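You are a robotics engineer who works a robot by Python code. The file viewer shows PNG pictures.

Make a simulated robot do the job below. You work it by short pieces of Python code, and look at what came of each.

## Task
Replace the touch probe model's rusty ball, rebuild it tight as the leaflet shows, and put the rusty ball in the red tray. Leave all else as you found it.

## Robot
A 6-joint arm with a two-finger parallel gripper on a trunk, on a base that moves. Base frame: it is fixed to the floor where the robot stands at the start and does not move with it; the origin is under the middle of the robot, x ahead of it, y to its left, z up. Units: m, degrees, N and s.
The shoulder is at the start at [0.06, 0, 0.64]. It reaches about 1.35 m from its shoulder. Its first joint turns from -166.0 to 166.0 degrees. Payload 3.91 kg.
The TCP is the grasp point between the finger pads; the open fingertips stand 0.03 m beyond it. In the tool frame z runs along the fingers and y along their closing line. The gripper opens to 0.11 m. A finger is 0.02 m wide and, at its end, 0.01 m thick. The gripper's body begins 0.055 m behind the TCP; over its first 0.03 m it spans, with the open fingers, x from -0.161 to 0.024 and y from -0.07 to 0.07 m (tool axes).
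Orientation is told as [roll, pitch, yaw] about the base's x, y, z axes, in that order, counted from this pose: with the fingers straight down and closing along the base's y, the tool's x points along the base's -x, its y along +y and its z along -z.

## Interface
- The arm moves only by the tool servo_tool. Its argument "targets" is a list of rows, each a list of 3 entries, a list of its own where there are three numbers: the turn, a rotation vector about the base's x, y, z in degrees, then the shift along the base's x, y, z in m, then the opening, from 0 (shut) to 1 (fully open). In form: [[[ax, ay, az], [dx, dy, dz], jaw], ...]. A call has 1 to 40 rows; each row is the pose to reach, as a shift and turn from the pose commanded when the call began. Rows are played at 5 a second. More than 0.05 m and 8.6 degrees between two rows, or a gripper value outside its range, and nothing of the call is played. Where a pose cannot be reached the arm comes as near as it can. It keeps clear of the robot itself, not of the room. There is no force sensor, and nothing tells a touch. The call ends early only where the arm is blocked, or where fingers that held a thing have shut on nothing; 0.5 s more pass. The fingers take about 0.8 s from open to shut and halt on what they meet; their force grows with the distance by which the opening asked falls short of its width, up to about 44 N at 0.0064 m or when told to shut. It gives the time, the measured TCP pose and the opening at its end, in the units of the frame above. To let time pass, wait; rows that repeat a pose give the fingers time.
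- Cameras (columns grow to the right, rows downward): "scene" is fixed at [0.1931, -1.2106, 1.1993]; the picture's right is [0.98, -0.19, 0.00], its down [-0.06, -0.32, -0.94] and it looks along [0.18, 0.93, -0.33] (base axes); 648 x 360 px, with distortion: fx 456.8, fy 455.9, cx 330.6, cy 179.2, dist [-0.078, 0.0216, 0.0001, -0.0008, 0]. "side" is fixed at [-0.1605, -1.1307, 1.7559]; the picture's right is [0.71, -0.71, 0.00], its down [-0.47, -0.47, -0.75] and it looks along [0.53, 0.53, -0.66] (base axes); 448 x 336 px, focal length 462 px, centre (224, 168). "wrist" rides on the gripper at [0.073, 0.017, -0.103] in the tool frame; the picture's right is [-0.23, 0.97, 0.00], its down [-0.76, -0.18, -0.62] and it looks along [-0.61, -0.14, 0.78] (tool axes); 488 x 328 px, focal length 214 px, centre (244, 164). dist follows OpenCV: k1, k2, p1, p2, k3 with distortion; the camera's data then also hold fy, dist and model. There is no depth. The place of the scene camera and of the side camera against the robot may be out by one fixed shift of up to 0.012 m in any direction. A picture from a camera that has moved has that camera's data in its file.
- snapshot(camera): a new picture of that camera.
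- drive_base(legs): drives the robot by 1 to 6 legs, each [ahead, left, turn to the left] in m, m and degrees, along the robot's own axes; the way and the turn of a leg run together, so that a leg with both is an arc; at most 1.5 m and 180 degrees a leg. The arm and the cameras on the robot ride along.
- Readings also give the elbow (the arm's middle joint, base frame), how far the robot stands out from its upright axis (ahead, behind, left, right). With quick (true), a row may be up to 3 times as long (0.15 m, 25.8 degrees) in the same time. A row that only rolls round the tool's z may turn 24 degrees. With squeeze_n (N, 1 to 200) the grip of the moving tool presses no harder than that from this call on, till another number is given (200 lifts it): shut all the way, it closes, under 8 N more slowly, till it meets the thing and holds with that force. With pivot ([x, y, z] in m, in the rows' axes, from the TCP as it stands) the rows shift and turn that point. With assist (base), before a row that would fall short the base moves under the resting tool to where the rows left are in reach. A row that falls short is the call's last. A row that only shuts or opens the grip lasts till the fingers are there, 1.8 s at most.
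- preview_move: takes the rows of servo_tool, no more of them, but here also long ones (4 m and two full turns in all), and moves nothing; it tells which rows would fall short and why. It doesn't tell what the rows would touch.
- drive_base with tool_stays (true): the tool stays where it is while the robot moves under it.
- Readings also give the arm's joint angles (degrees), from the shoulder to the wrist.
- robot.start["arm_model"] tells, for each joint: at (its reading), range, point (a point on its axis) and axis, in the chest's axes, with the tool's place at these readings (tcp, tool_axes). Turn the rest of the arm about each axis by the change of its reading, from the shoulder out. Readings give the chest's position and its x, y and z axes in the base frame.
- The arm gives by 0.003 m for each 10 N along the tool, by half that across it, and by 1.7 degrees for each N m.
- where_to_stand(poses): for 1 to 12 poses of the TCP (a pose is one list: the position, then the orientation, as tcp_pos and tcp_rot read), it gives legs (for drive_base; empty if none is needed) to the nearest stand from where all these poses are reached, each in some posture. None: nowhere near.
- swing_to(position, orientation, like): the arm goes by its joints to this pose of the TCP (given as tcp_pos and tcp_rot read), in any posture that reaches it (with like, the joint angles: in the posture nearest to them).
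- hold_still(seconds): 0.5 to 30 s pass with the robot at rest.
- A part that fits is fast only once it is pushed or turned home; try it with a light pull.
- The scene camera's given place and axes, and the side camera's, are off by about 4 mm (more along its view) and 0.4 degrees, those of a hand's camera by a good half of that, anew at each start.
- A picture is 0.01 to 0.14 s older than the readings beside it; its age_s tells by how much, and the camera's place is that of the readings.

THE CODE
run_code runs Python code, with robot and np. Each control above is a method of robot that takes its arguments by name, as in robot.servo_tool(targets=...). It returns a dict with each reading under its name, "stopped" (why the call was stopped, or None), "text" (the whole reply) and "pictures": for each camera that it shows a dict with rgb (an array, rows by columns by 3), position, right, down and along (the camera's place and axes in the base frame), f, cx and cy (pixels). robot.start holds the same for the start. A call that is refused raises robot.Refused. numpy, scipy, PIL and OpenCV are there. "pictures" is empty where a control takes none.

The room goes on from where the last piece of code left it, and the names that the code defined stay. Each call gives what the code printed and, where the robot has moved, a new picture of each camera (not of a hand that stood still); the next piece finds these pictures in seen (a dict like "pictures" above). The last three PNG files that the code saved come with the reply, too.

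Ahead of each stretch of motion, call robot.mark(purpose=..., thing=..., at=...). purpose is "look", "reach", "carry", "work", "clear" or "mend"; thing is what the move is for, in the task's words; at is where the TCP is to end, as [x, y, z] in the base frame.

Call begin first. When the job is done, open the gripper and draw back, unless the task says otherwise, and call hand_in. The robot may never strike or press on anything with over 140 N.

Request:
begin()

```text
The code runs in /workdir/runs/start0.
time: 0.0
tcp_pos: [0.0526, -0.6062, 0.9894]
tcp_rot: [0.1, 0.1, 0.0]
opening: 0.1101
joint angles: [90.7, 1.0, 0.0, 97.4, 0.0, 81.5, -90.7]
elbow: [0.0602, -0.0579, 1.2319]
robot x, y, heading: [-0.0046, -0.0002, 0.1]
stands out: [0.305, 0.305, 0.305, 0.677]
chest position: [0.0602, -0.0016, 0.6393]
chest axes: [[1.0, 0.0, -0.0009], [0.0, 1.0, 0.0022], [0.0009, -0.0022, 1.0]]
at 0 s; pictures: scene, wrist, side
```

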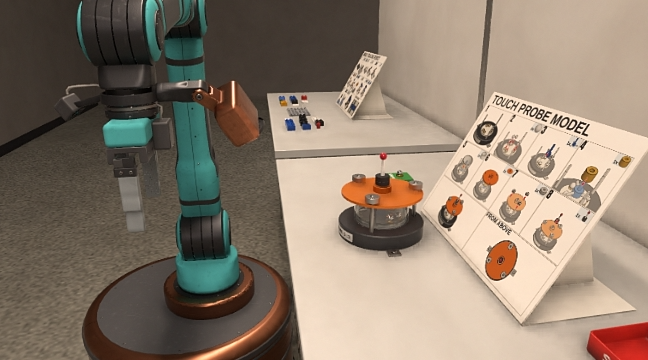

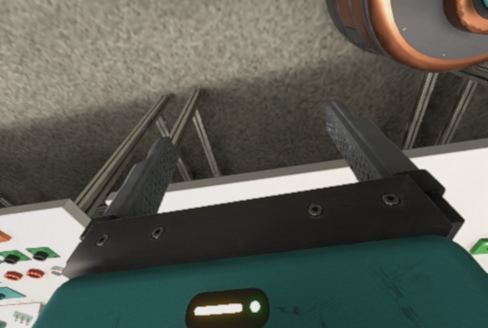

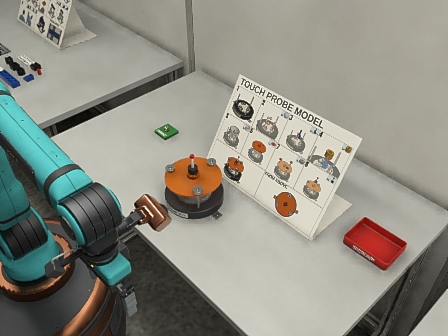

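```python
from PIL import Image
import cv2, json
print(robot.start.keys())
for k,v in robot.start.items():
    if k!='pictures': print(k, v)
P=robot.start['pictures']
for k,v in P.items():
    print(k,{a:b for a,b in v.items() if a!='rgb'})
def crop(img,box,s,name):
    im=Image.fromarray(img).crop(box); im=im.resize((int(im.width*s),int(im.height*s)),Image.LANCZOS); im.save(name)
crop(P['scene']['rgb'],(415,80,648,330),5,'a.png')
crop(P['scene']['rgb'],(320,135,450,265),8,'b.png')
crop(P['side']['rgb'],(140,60,380,250),5,'c.png')
```

```text
dict_keys(['stopped', 'text', 'time', 'tcp_pos', 'tcp_rot', 'opening', 'joint angles', 'elbow', 'robot x, y, heading', 'stands out', 'chest position', 'chest axes', 'pictures', 'arm_model'])
stopped None
text time: 0.0
tcp_pos: [0.0526, -0.6062, 0.9894]
tcp_rot: [0.1, 0.1, 0.0]
opening: 0.1101
joint angles: [90.7, 1.0, 0.0, 97.4, 0.0, 81.5, -90.7]
elbow: [0.0602, -0.0579, 1.2319]
robot x, y, heading: [-0.0046, -0.0002, 0.1]
stands out: [0.305, 0.305, 0.305, 0.677]
chest position: [0.0602, -0.0016, 0.6393]
chest axes: [[1.0, 0.0, -0.0009], [0.0, 1.0, 0.0022], [0.0009, -0.0022, 1.0]]
time 0.0
tcp_pos [0.0526, -0.6062, 0.9894]
tcp_rot [0.1, 0.1, 0.0]
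opening 0.1101
joint angles [90.7, 1.0, 0.0, 97.4, 0.0, 81.5, -90.7]
elbow [0.0602, -0.0579, 1.2319]
robot x, y, heading [-0.0046, -0.0002, 0.1]
stands out [0.305, 0.305, 0.305, 0.677]
chest position [0.0602, -0.0016, 0.6393]
chest axes [[1.0, 0.0, -0.0009], [0.0, 1.0, 0.0022], [0.0009, -0.0022, 1.0]]
arm_model {'at': [90.7, 1.01, 0.0, 97.43, 0.0, 81.5, -90.7], 'range': [[-164.0, 164.0], [-84.0, 118.0], [0.0, 0.0], [2.0, 147.0], [-164.0, 164.0], [-115.0, 115.0], [-172.0, 172.0]], 'point': [[-0.0005, 0.0011, -0.1494], [-0.0006, 0.0014, 0.0006], [-0.0008, -0.0013, 0.1784], [-0.0018, -0.054, 0.5926], [-0.004, -0.2339, 0.613], [-0.0085, -0.602, 0.5593], [-0.0084, -0.6023, 0.4893]], 'axis': [[0.0009, -0.0022, -1.0], [0.9999, -0.0122, 0.001], [0.0, 0.0, 0.0], [0.9999, -0.0122, 0.001], [-0.0119, -0.9894, -0.1445], [0.9999, -0.0122, 0.0009], [0.0009, -0.0034, -1.0]], 'slides': [False, False, False, False, False, False, False], 'tcp': [-0.0083, -0.6027, 0.3543], 'tool_axes': [[-1.0, 0.0, -0.0009], [0.0, 1.0, -0.0034], [0.0009, -0.0034, -1.0]]}
scene {'position': array([ 0.1931, -1.2106,  1.1993]), 'right': array([ 0.9826, -0.1858,  0.    ]), 'down': array([-0.0614, -0.3249, -0.9438]), 'along': array([ 0.1753,  0.9273, -0.3306]), 'f': 456.8, 'cx': 330.6, 'cy': 179.2, 'fy': 455.9, 'dist': array([-0.078 ,  0.0216,  0.0001, -0.0008,  0.    ]), 'model': 'radial', 'age_s': 0.024}
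wrist {'position': array([-0.0193, -0.5899,  1.0933]), 'right': array([0.2264, 0.9741, 0.0016]), 'down': array([ 0.7621, -0.1782,  0.6225]), 'along': array([ 0.6065, -0.1396, -0.7827]), 'f': 213.9, 'cx': 244.0, 'cy': 164.0, 'age_s': 0.03}
side {'position': array([-0.1605, -1.1307,  1.7559]), 'right': array([ 0.7084, -0.7058,  0.    ]), 'down': array([-0.4688, -0.4705, -0.7476]), 'along': array([ 0.5277,  0.5296, -0.6641]), 'f': 461.6, 'cx': 224.0, 'cy': 168.0, 'age_s': 0.041}
at 0 s; pictures: a.png, b.png, c.png
```

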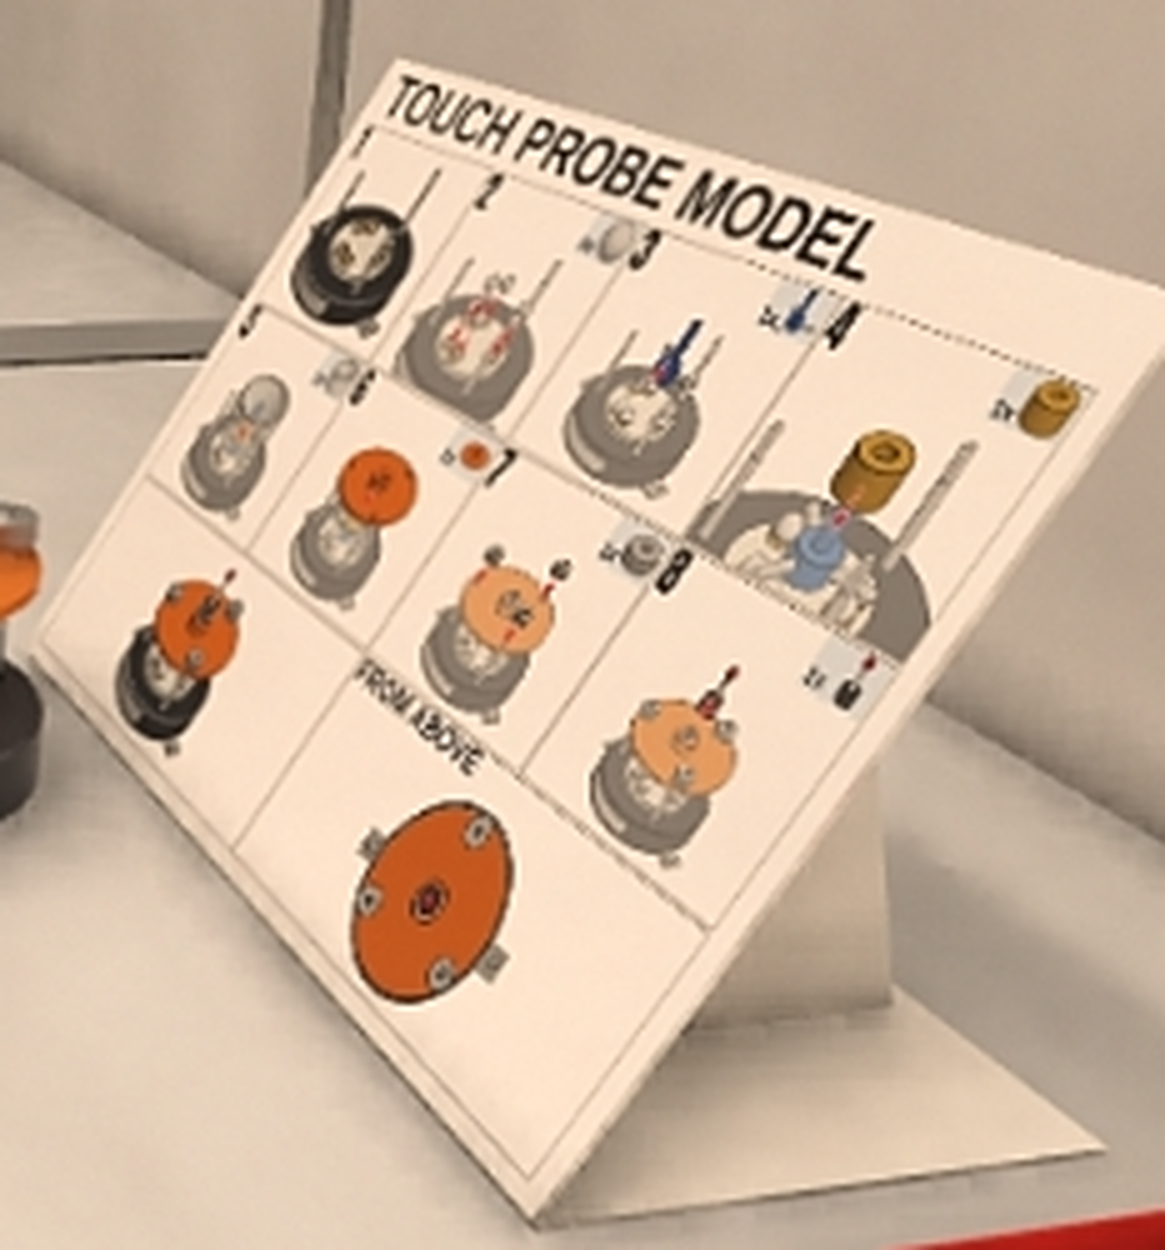

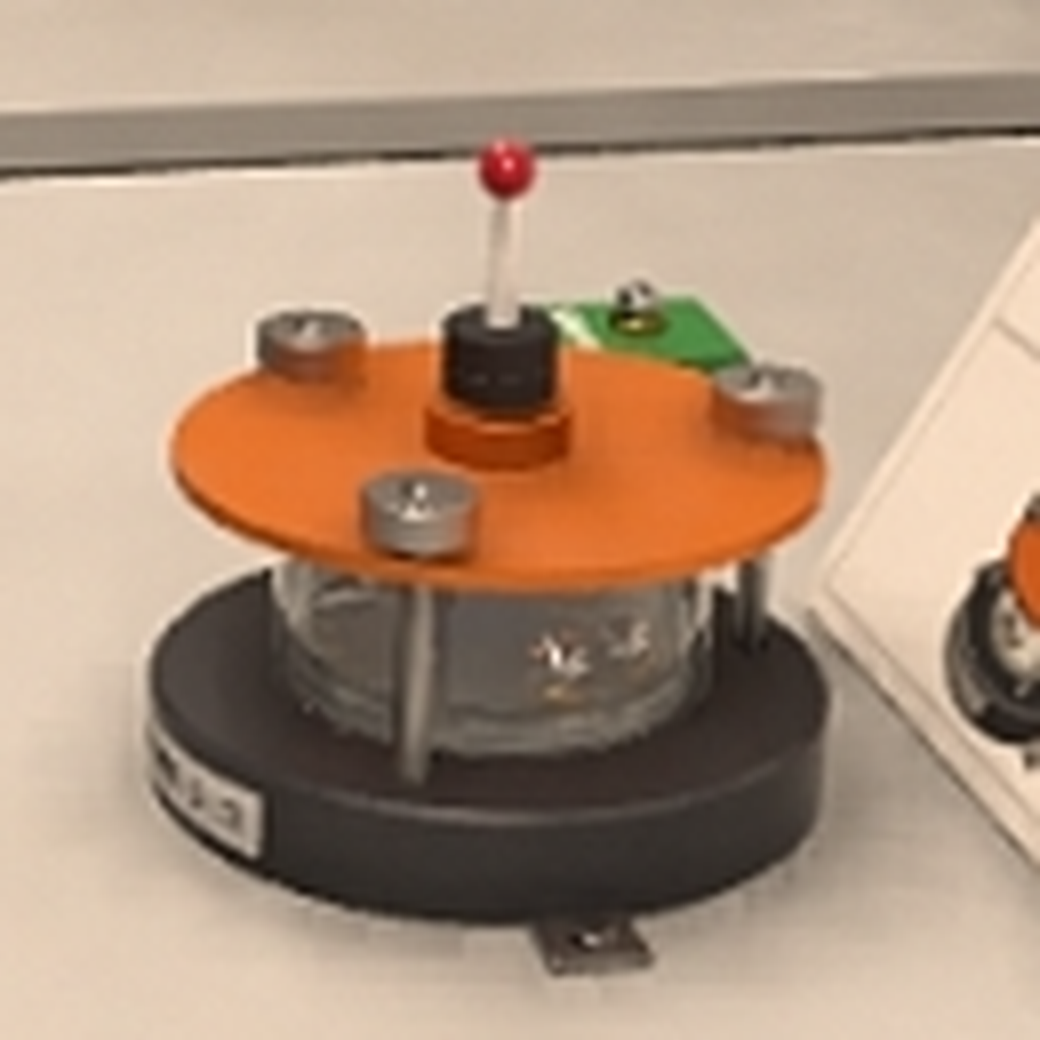

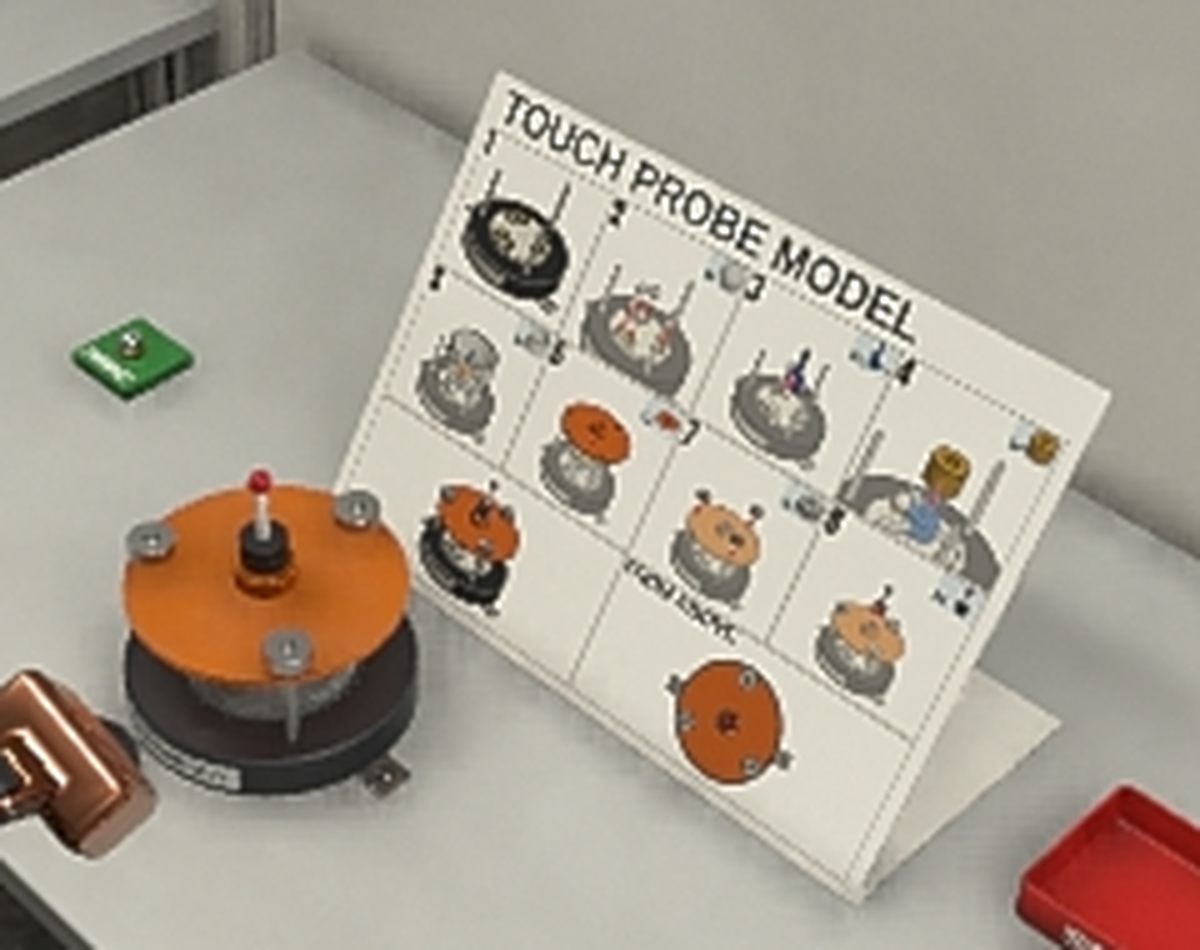

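```python
from scipy.spatial.transform import Rotation as R
from scipy.optimize import least_squares
np.set_printoptions(precision=4,suppress=True,linewidth=150)
def ray(c,uv):
    x=(uv[0]-c['cx'])/c['f']; y=(uv[1]-c['cy'])/c.get('fy',c['f'])
    if 'dist' in c:
        K=np.array([[c['f'],0,c['cx']],[0,c['fy'],c['cy']],[0,0,1]])
        x,y=cv2.undistortPoints(np.array([[uv]],float),K,np.array(c['dist']))[0,0]
    d=x*np.array(c['right'])+y*np.array(c['down'])+np.array(c['along'])
    return np.array(c['position']),d/np.linalg.norm(d)
def proj(c,p):
    p=np.atleast_2d(p)-c['position']
    z=p@c['along'];x=p@c['right']/z;y=p@c['down']/z
    if 'dist' in c:
        k1,k2,p1,p2,k3=c['dist'];r2=x*x+y*y;k=1+k1*r2+k2*r2*r2+k3*r2**3
        x,y=x*k+2*p1*x*y+p2*(r2+2*x*x),y*k+p1*(r2+2*y*y)+2*p2*x*y
    return np.stack([c['cx']+c['f']*x,c['cy']+c.get('fy',c['f'])*y],-1).squeeze()
def tri(obs):
    A=np.zeros((3,3));b=np.zeros(3)
    for c,uv in obs:
        o,d=ray(c,uv);M=np.eye(3)-np.outer(d,d);A+=M;b+=M@o
    p=np.linalg.solve(A,b)
    return p,[np.round(proj(c,p)-uv,1) for c,uv in obs]
def onz(c,uv,z):
    o,d=ray(c,uv);return o+d*(z-o[2])/d[2]
S0=P['scene'];D0=P['side']
fb=lambda x,y:(320+x/8,135+y/8)
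fc=lambda x,y:(140+x/5,60+y/5)
fa=lambda x,y:(415+x/5,80+y/5)
pts={'ruby':(fb(507,168),fc(260,482)),'nutL':(fb(311,327),fc(150,537)),'nutR':(fb(768,381),fc(358,506)),'nutN':(fb(419,493),fc(288,647)),
'newball':(fb(636,298),fc(131,343)),'tab':(fb(593,937),fc(385,775)),'leafTL':(fa(398,60),fc(500,72)),'leafBR':(fa(535,1222),fc(858,903)),'footR':(fa(1105,1148),fc(1060,722)),'hubtop':(fb(503,322),fc(265,540))}
for k,(a,b) in pts.items(): print(k,*tri([(S0,a),(D0,b)]))
```

```text
ruby [ 0.4524 -0.3925  0.9489] [array([ 0.1, -0.1]), array([-0.1,  0. ])]
nutL [ 0.4206 -0.3303  0.8894] [array([ 0.3, -0.2]), array([-0.2,  0.2])]
nutR [ 0.5229 -0.394   0.8896] [array([ 0.1, -0.1]), array([-0.1,  0.1])]
nutN [ 0.4159 -0.4512  0.8895] [array([ 0.2, -0.2]), array([-0.1,  0.1])]
newball [ 0.5952 -0.092   0.8083] [array([ 0.1, -0.1]), array([-0.1,  0. ])]
tab [ 0.4512 -0.4881  0.7895] [array([ 0.3, -0.2]), array([-0.1,  0.2])]
leafTL [ 0.7251 -0.3093  1.055 ] [array([-0.1,  0. ]), array([ 0.1, -0.1])]
leafBR [ 0.5653 -0.7331  0.7895] [array([ 0.9, -0.4]), array([-0.3,  0.3])]
footR [ 0.7673 -0.7307  0.7808] [array([-0.6,  0.2]), array([ 0.3, -0.2])]
hubtop [ 0.4515 -0.3956  0.91  ] [array([-0.2,  0.1]), array([ 0.1, -0.1])]
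at 0 s; pictures: none, as the robot has not moved
```

```python
def avg(cam,n=6):
    cs=[robot.snapshot(camera=cam)['pictures'][cam] for _ in range(n)]
    c=dict(cs[-1]);c['rgb']=np.mean([x['rgb'].astype(float) for x in cs],0).round().astype(np.uint8)
    c['sd']=np.std([x['rgb'].astype(float) for x in cs],0).mean()
    return c
S0=avg('scene',8);D0=avg('side',8);print(S0['sd'],D0['sd'])
def rect(c,o,u,v,W,H):
    a,b=np.meshgrid(np.linspace(0,1,W),np.linspace(0,1,H))
    p=np.array(o)+a.reshape(-1,1)*np.array(u)+b.reshape(-1,1)*np.array(v)
    q=proj(c,p).reshape(H,W,2).astype(np.float32)-0.5
    return cv2.remap(c['rgb'],q[...,0],q[...,1],cv2.INTER_LANCZOS4)
for c,n in((S0,'a.png'),(D0,'b.png')):
    Image.fromarray(rect(c,[0.725,-0.305,1.055],[0,-0.435,0],[-0.162,0,-0.27],1500,1080)).save(n)
crop(D0['rgb'],(150,140,240,230),11,'c.png')
```

```text
0.6894494380631536 0.6910774246566113
at 0 s; pictures: a.png, b.png, c.png
```

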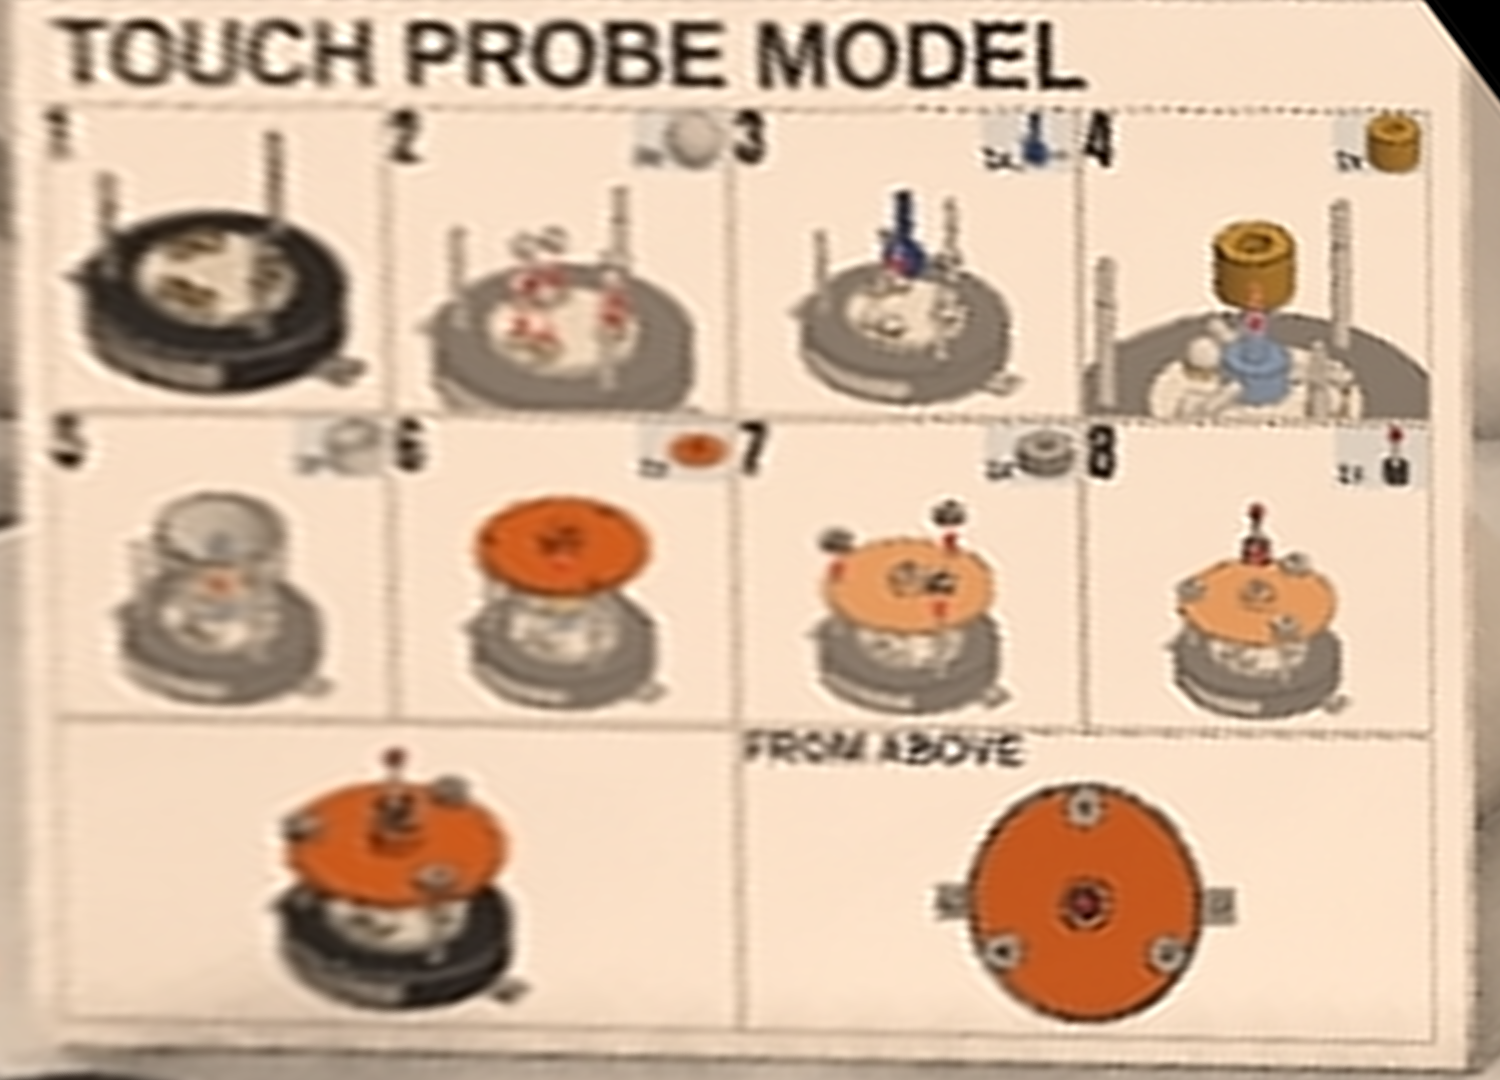

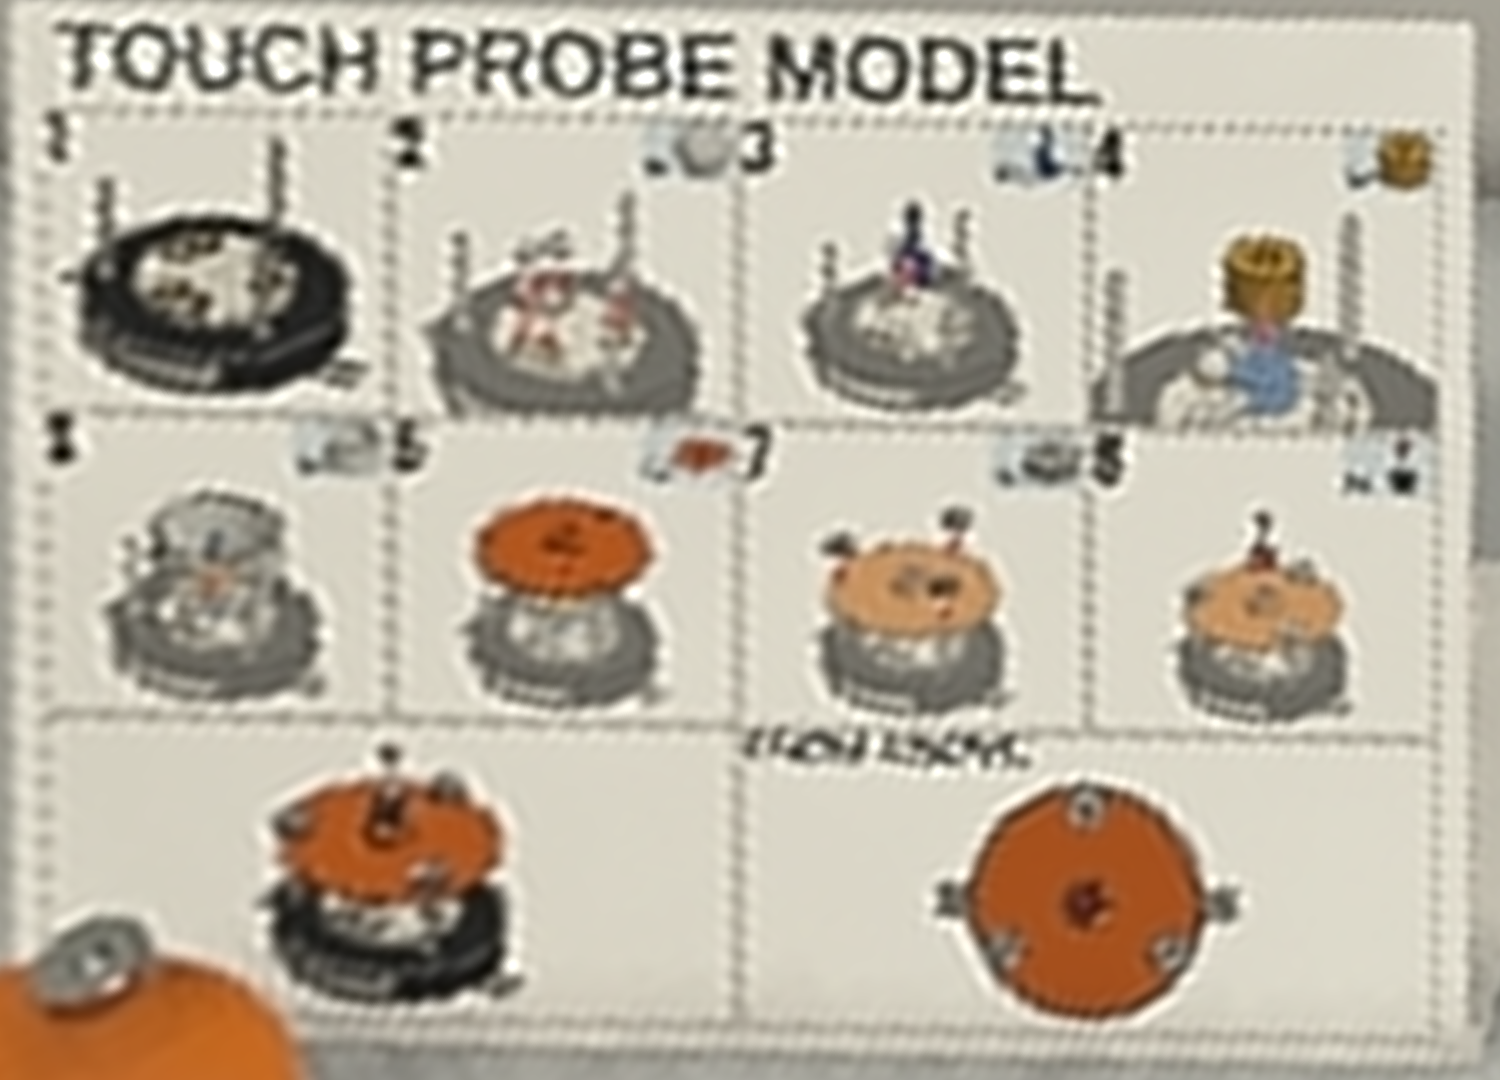

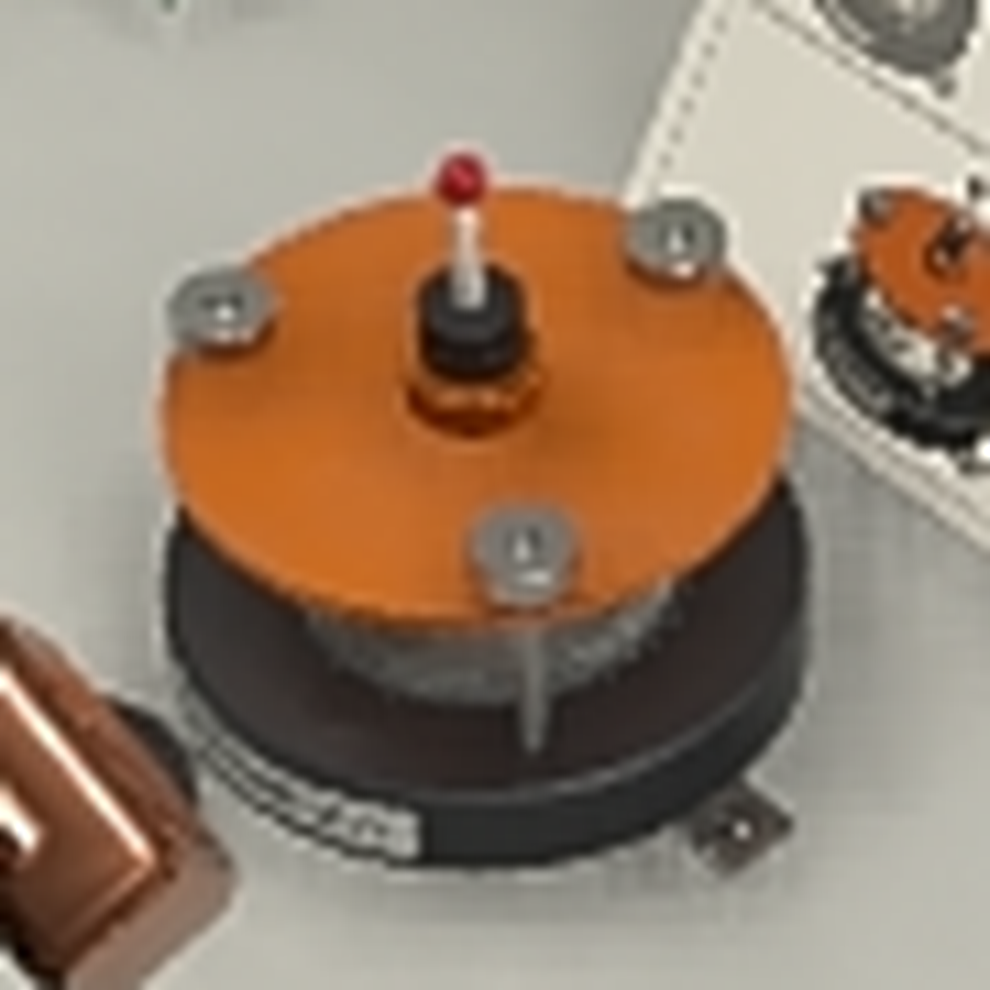

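```python
def circ(c,r,z=None,n=90,a0=0,a1=360):
    t=np.radians(np.linspace(a0,a1,n));z=c[2] if z is None else z
    return np.stack([c[0]+r*np.cos(t),c[1]+r*np.sin(t),np.full(n,z)],1)
def view(c,box,s,name=None,curves=(),pts=(),gamma=1,grid=0):
    box=[int(round(b)) for b in box]
    img=c['rgb'] if gamma==1 else (255*(c['rgb']/255.)**gamma).astype(np.uint8)
    im=Image.fromarray(img).crop(box); im=np.array(im.resize((int(im.width*s),int(im.height*s)),Image.BICUBIC))
    for cv in curves:
        q=(np.atleast_2d(proj(c,cv))-box[:2])*s-0.5
        cv2.polylines(im,[np.round(q*16).astype(np.int32)],False,(0,255,255),1,cv2.LINE_AA,4)
    for p in pts:
        q=(proj(c,p)-box[:2])*s-0.5
        cv2.drawMarker(im,tuple(int(round(x)) for x in q),(0,255,0),cv2.MARKER_CROSS,10,1)
    if grid:
        for x in range(-(-box[0]//grid)*grid,box[2],grid):
            X=int((x-box[0])*s);cv2.line(im,(X,0),(X,8),(255,255,0),1);cv2.putText(im,str(x),(X+2,20),0,0.4,(255,255,0),1)
        for y in range(-(-box[1]//grid)*grid,box[3],grid):
            Y=int((y-box[1])*s);cv2.line(im,(0,Y),(8,Y),(255,255,0),1);cv2.putText(im,str(y),(10,Y+4),0,0.4,(255,255,0),1)
    if name: Image.fromarray(im).save(name)
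    return im
C=np.array([0.453,-0.392])
nuts0=[[0.4206,-0.3303],[0.5229,-0.394],[0.4159,-0.4512]]
cv=[circ(C,0.082,0.877),circ(C,0.086,0.815),circ(C,0.086,0.785),circ(C,0.018,0.877),circ(C,0.018,0.887),circ(C,0.014,0.911),circ(C,0.014,0.892),circ(C,0.055,0.815)]
for n in nuts0: cv+=[circ(n,0.014,0.889),circ(n,0.014,0.877)]
view(S0,(325,140,435,265),9,'a.png',cv);view(D0,(150,140,240,230),11,'b.png',cv)
view(S0,(40,50,280,250),5,'c.png',pts=[[0.0526,-0.6062,0.9894],[0.0526,-0.6612,0.9594],[0.0526,-0.5512,0.9594],[0.2136,-0.6062,1.0444],[0.2136,-0.6062,1.0744]],gamma=0.7);
```

```text
at 0 s; pictures: a.png, b.png, c.png
```

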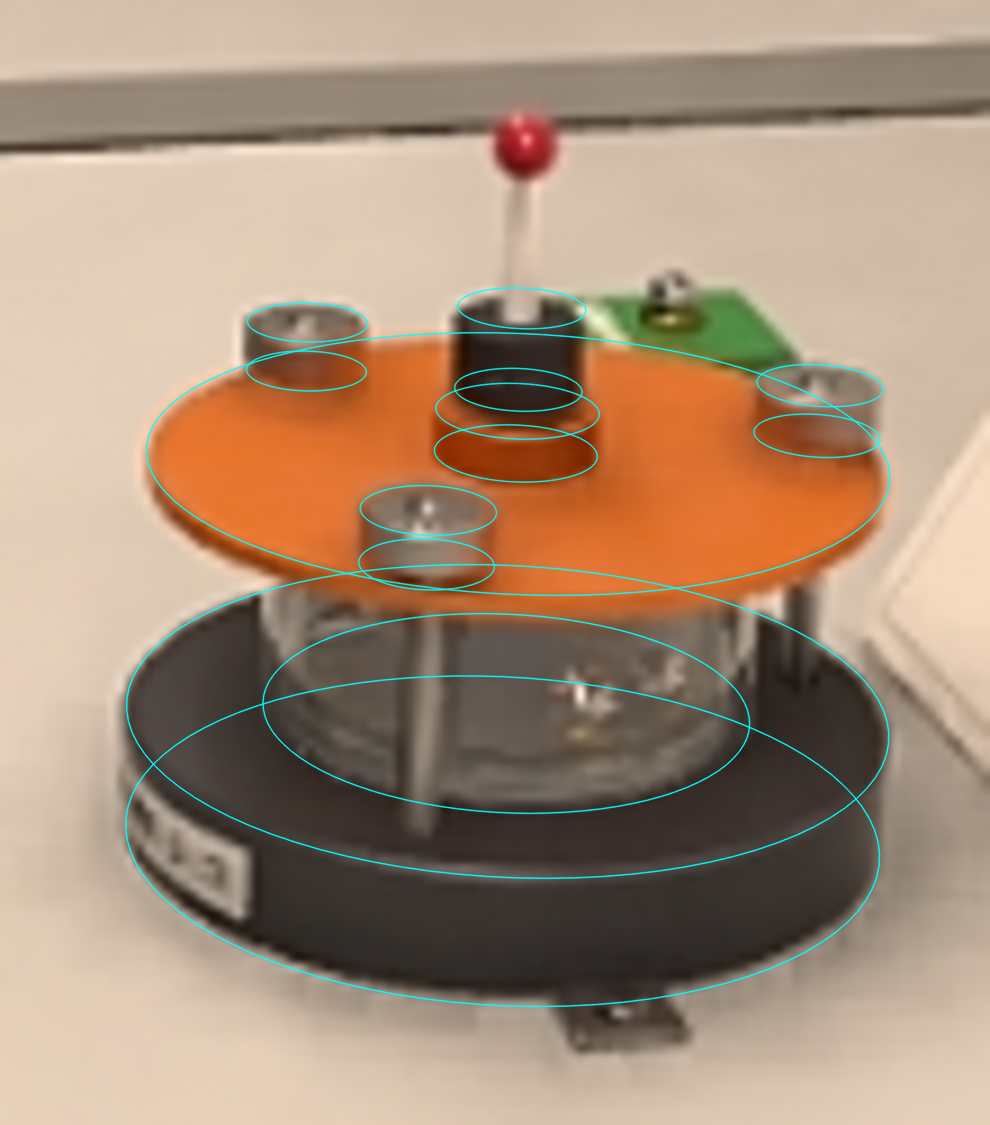

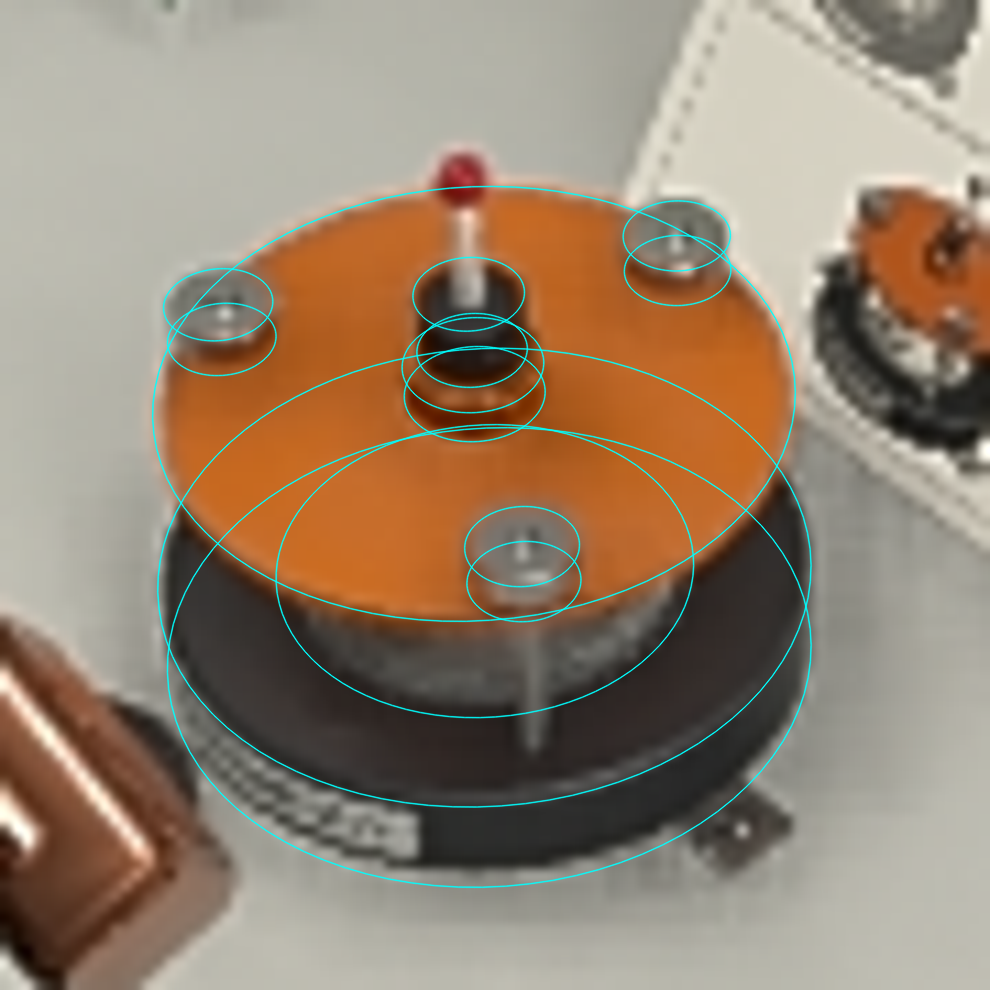

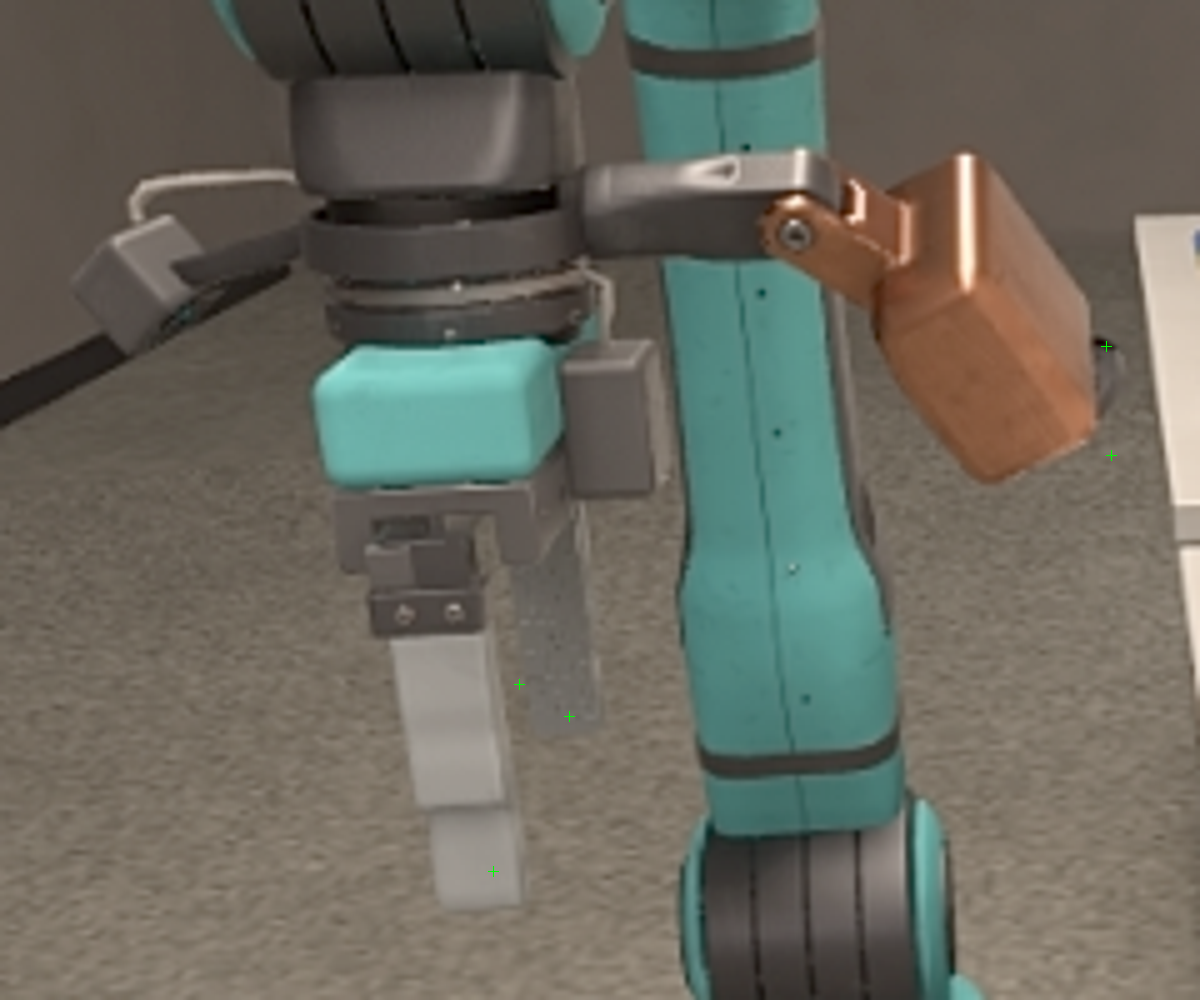

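```python
W_=0.11
st={'p':np.array(robot.start['tcp_pos'],float),'yaw':0.0,'w':0.11}
log=[]
def info(r):
    print('t',r['time'],'tcp',r['tcp_pos'],r['tcp_rot'],'open',r['opening'],'j',r['joint angles'],'stop',r['stopped'],'| cmd',st['p'],round(st['yaw'],1),st['w'])
def play(rows,quiet=False,**kw):
    # rows: absolute (x,y,z,yaw,width)
    r=None
    for i in range(0,len(rows),40):
        ch=rows[i:i+40]
        T=[[[0,0,float(q[3]-st['yaw'])],[float(v) for v in np.array(q[:3])-st['p']],float(np.clip(q[4]/W_,0,1))] for q in ch]
        r=robot.servo_tool(targets=T,**kw)
        q=ch[-1];st['p']=np.array(q[:3],float);st['yaw']=float(q[3]);st['w']=float(q[4])
        log.append((dict(st),{k:v for k,v in r.items() if k!='pictures'}))
        if r['stopped']:
            print('STOPPED',r['text']);raise RuntimeError('stopped')
    if not quiet: info(r)
    return r
def cur(): return np.array([*st['p'],st['yaw'],st['w']])
def path(wps,v=0.04,w=8.0,blend=1.2,ease=True):
    # wps: (x,y,z,yaw,width[,step]) ; None keeps the former value
    pts=[cur()];ts=[0]
    for q in wps:
        vv=q[5] if len(q)>5 else v
        q=np.array([pts[-1][i] if q[i] is None else q[i] for i in range(5)],float)
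        d=max(np.linalg.norm(q[:3]-pts[-1][:3])/vv,abs(q[3]-pts[-1][3])/w,0.3)
        pts.append(q);ts.append(ts[-1]+d)
    pts=np.array(pts);Tt=ts[-1]
    n=int(np.ceil(Tt+blend));rows=[]
    for k in range(1,n+1):
        t=-blend/2+(Tt+blend)*k/n
        s=np.linspace(t-blend/2,t+blend/2,21)
        rows.append(np.array([np.interp(s,ts,pts[:,i]).mean() for i in range(5)]))
    rows[-1]=pts[-1]
    return rows
def go(*wps,v=0.04,w=8.0,blend=1.2,**kw): return play(path(wps,v,w,blend),**kw)
V={}
def grab(name,cams=('wrist','scene','side'),n=3):
    V[name]={c:avg(c,n) for c in cams};V[name]['st']=dict(st);V[name]['r']=log[-1][1] if log else robot.start
    return V[name]
grab('start')
robot.mark(purpose='reach',thing='stylus of the touch probe model',at=[0.453,-0.392,0.93])
go((0.38,-0.425,1.03,-35,0.07))
v=grab('a1')
view(v['wrist'],(0,0,488,328),3,'a.png',cv);
```

```text
t 3.9 tcp [0.379, -0.4251, 1.0304] [-0.2, 0.0, -35.2] open 0.069 j [53.1, -6.4, 0.0, 100.7, -0.1, 85.5, -17.9] stop None | cmd [ 0.38  -0.425  1.03 ] -35.0 0.07
at 4 s; pictures: scene, wrist, side, a.png
```

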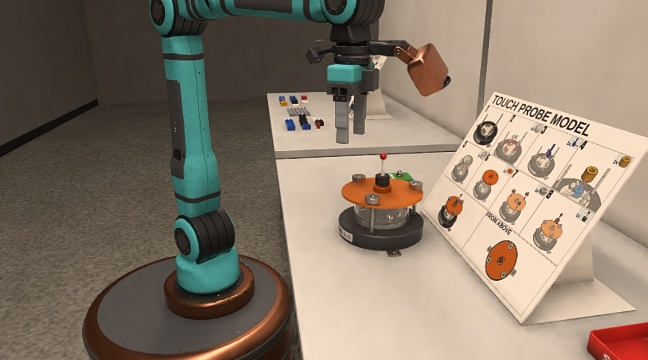

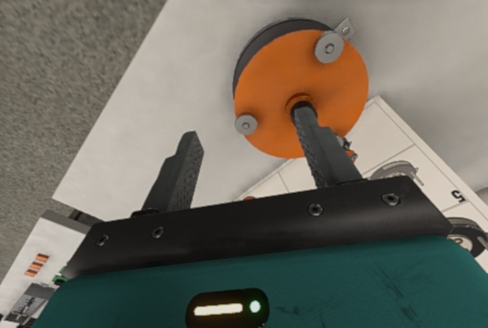

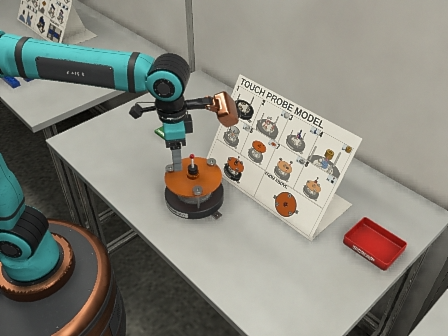

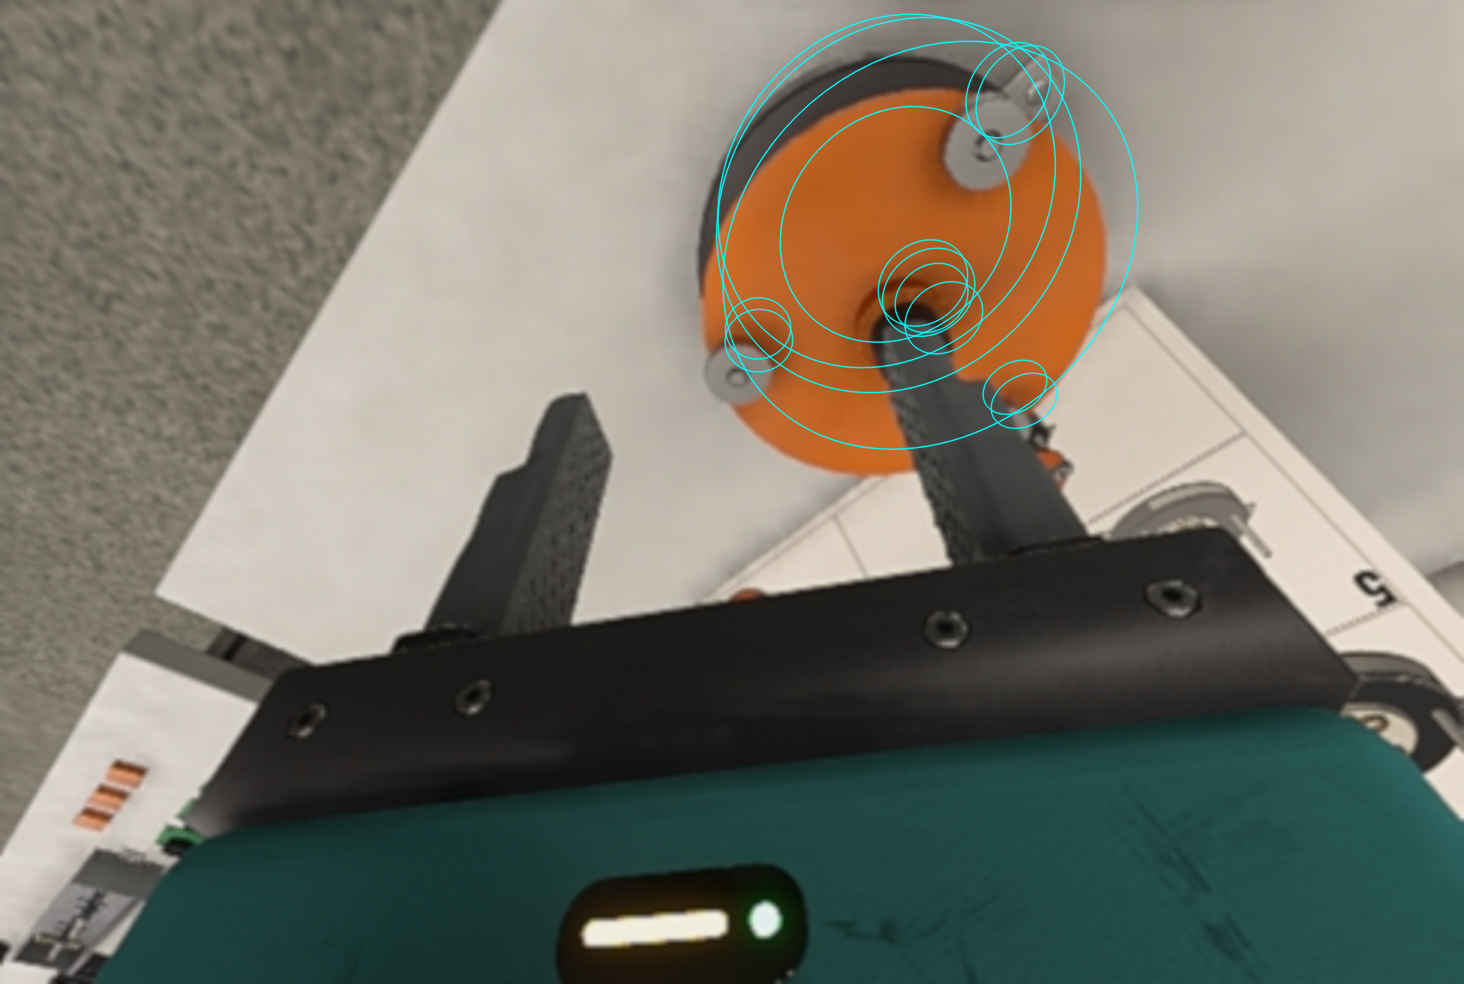

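```python
w=V['a1']['wrist']
for z in (0.885,0.89,0.895,0.9):
    a=onz(w,(987/3,146/3),z);b=onz(w,(737/3,376/3),z);print(z,a,b,np.linalg.norm(a-b))
print(np.linalg.norm(np.array(nuts0[0])-nuts0[2]))
def Rtool(rot): return R.from_euler('xyz',rot,degrees=True).as_matrix()@np.diag([-1,1,-1.])
def fingers(r):
    Rm=Rtool(r['tcp_rot']);p=np.array(r['tcp_pos']);o=r['opening']/2;out=[]
    for s in(-1,1):
        q=np.array([[-.01,s*o,-0.02],[-.01,s*o,.03],[-.01,s*(o+.01),.03],[.01,s*(o+.01),.03],[.01,s*o,.03],[-.01,s*o,.03],[.01,s*o,.03],[.01,s*o,-0.02]])
        out.append(p+q@Rm.T)
    return out
f=fingers(V['a1']['r'])
view(w,(140,70,380,230),6,'a.png',f,gamma=0.6)
view(V['a1']['scene'],(310,80,400,160),12,'b.png',f)
view(V['a1']['side'],(150,110,220,190),12,'c.png',f);
```

```text
0.885 [ 0.4263 -0.3455  0.885 ] [ 0.4212 -0.4707  0.885 ] 0.12528854695774258
0.89 [ 0.4244 -0.346   0.89  ] [ 0.4194 -0.4687  0.89  ] 0.12279474626192759
0.895 [ 0.4225 -0.3465  0.895 ] [ 0.4176 -0.4667  0.895 ] 0.1203009455661127
0.9 [ 0.4206 -0.347   0.9   ] [ 0.4158 -0.4647  0.9   ] 0.11780714487029777
0.12099132200286102
at 4 s; pictures: a.png, b.png, c.png
```

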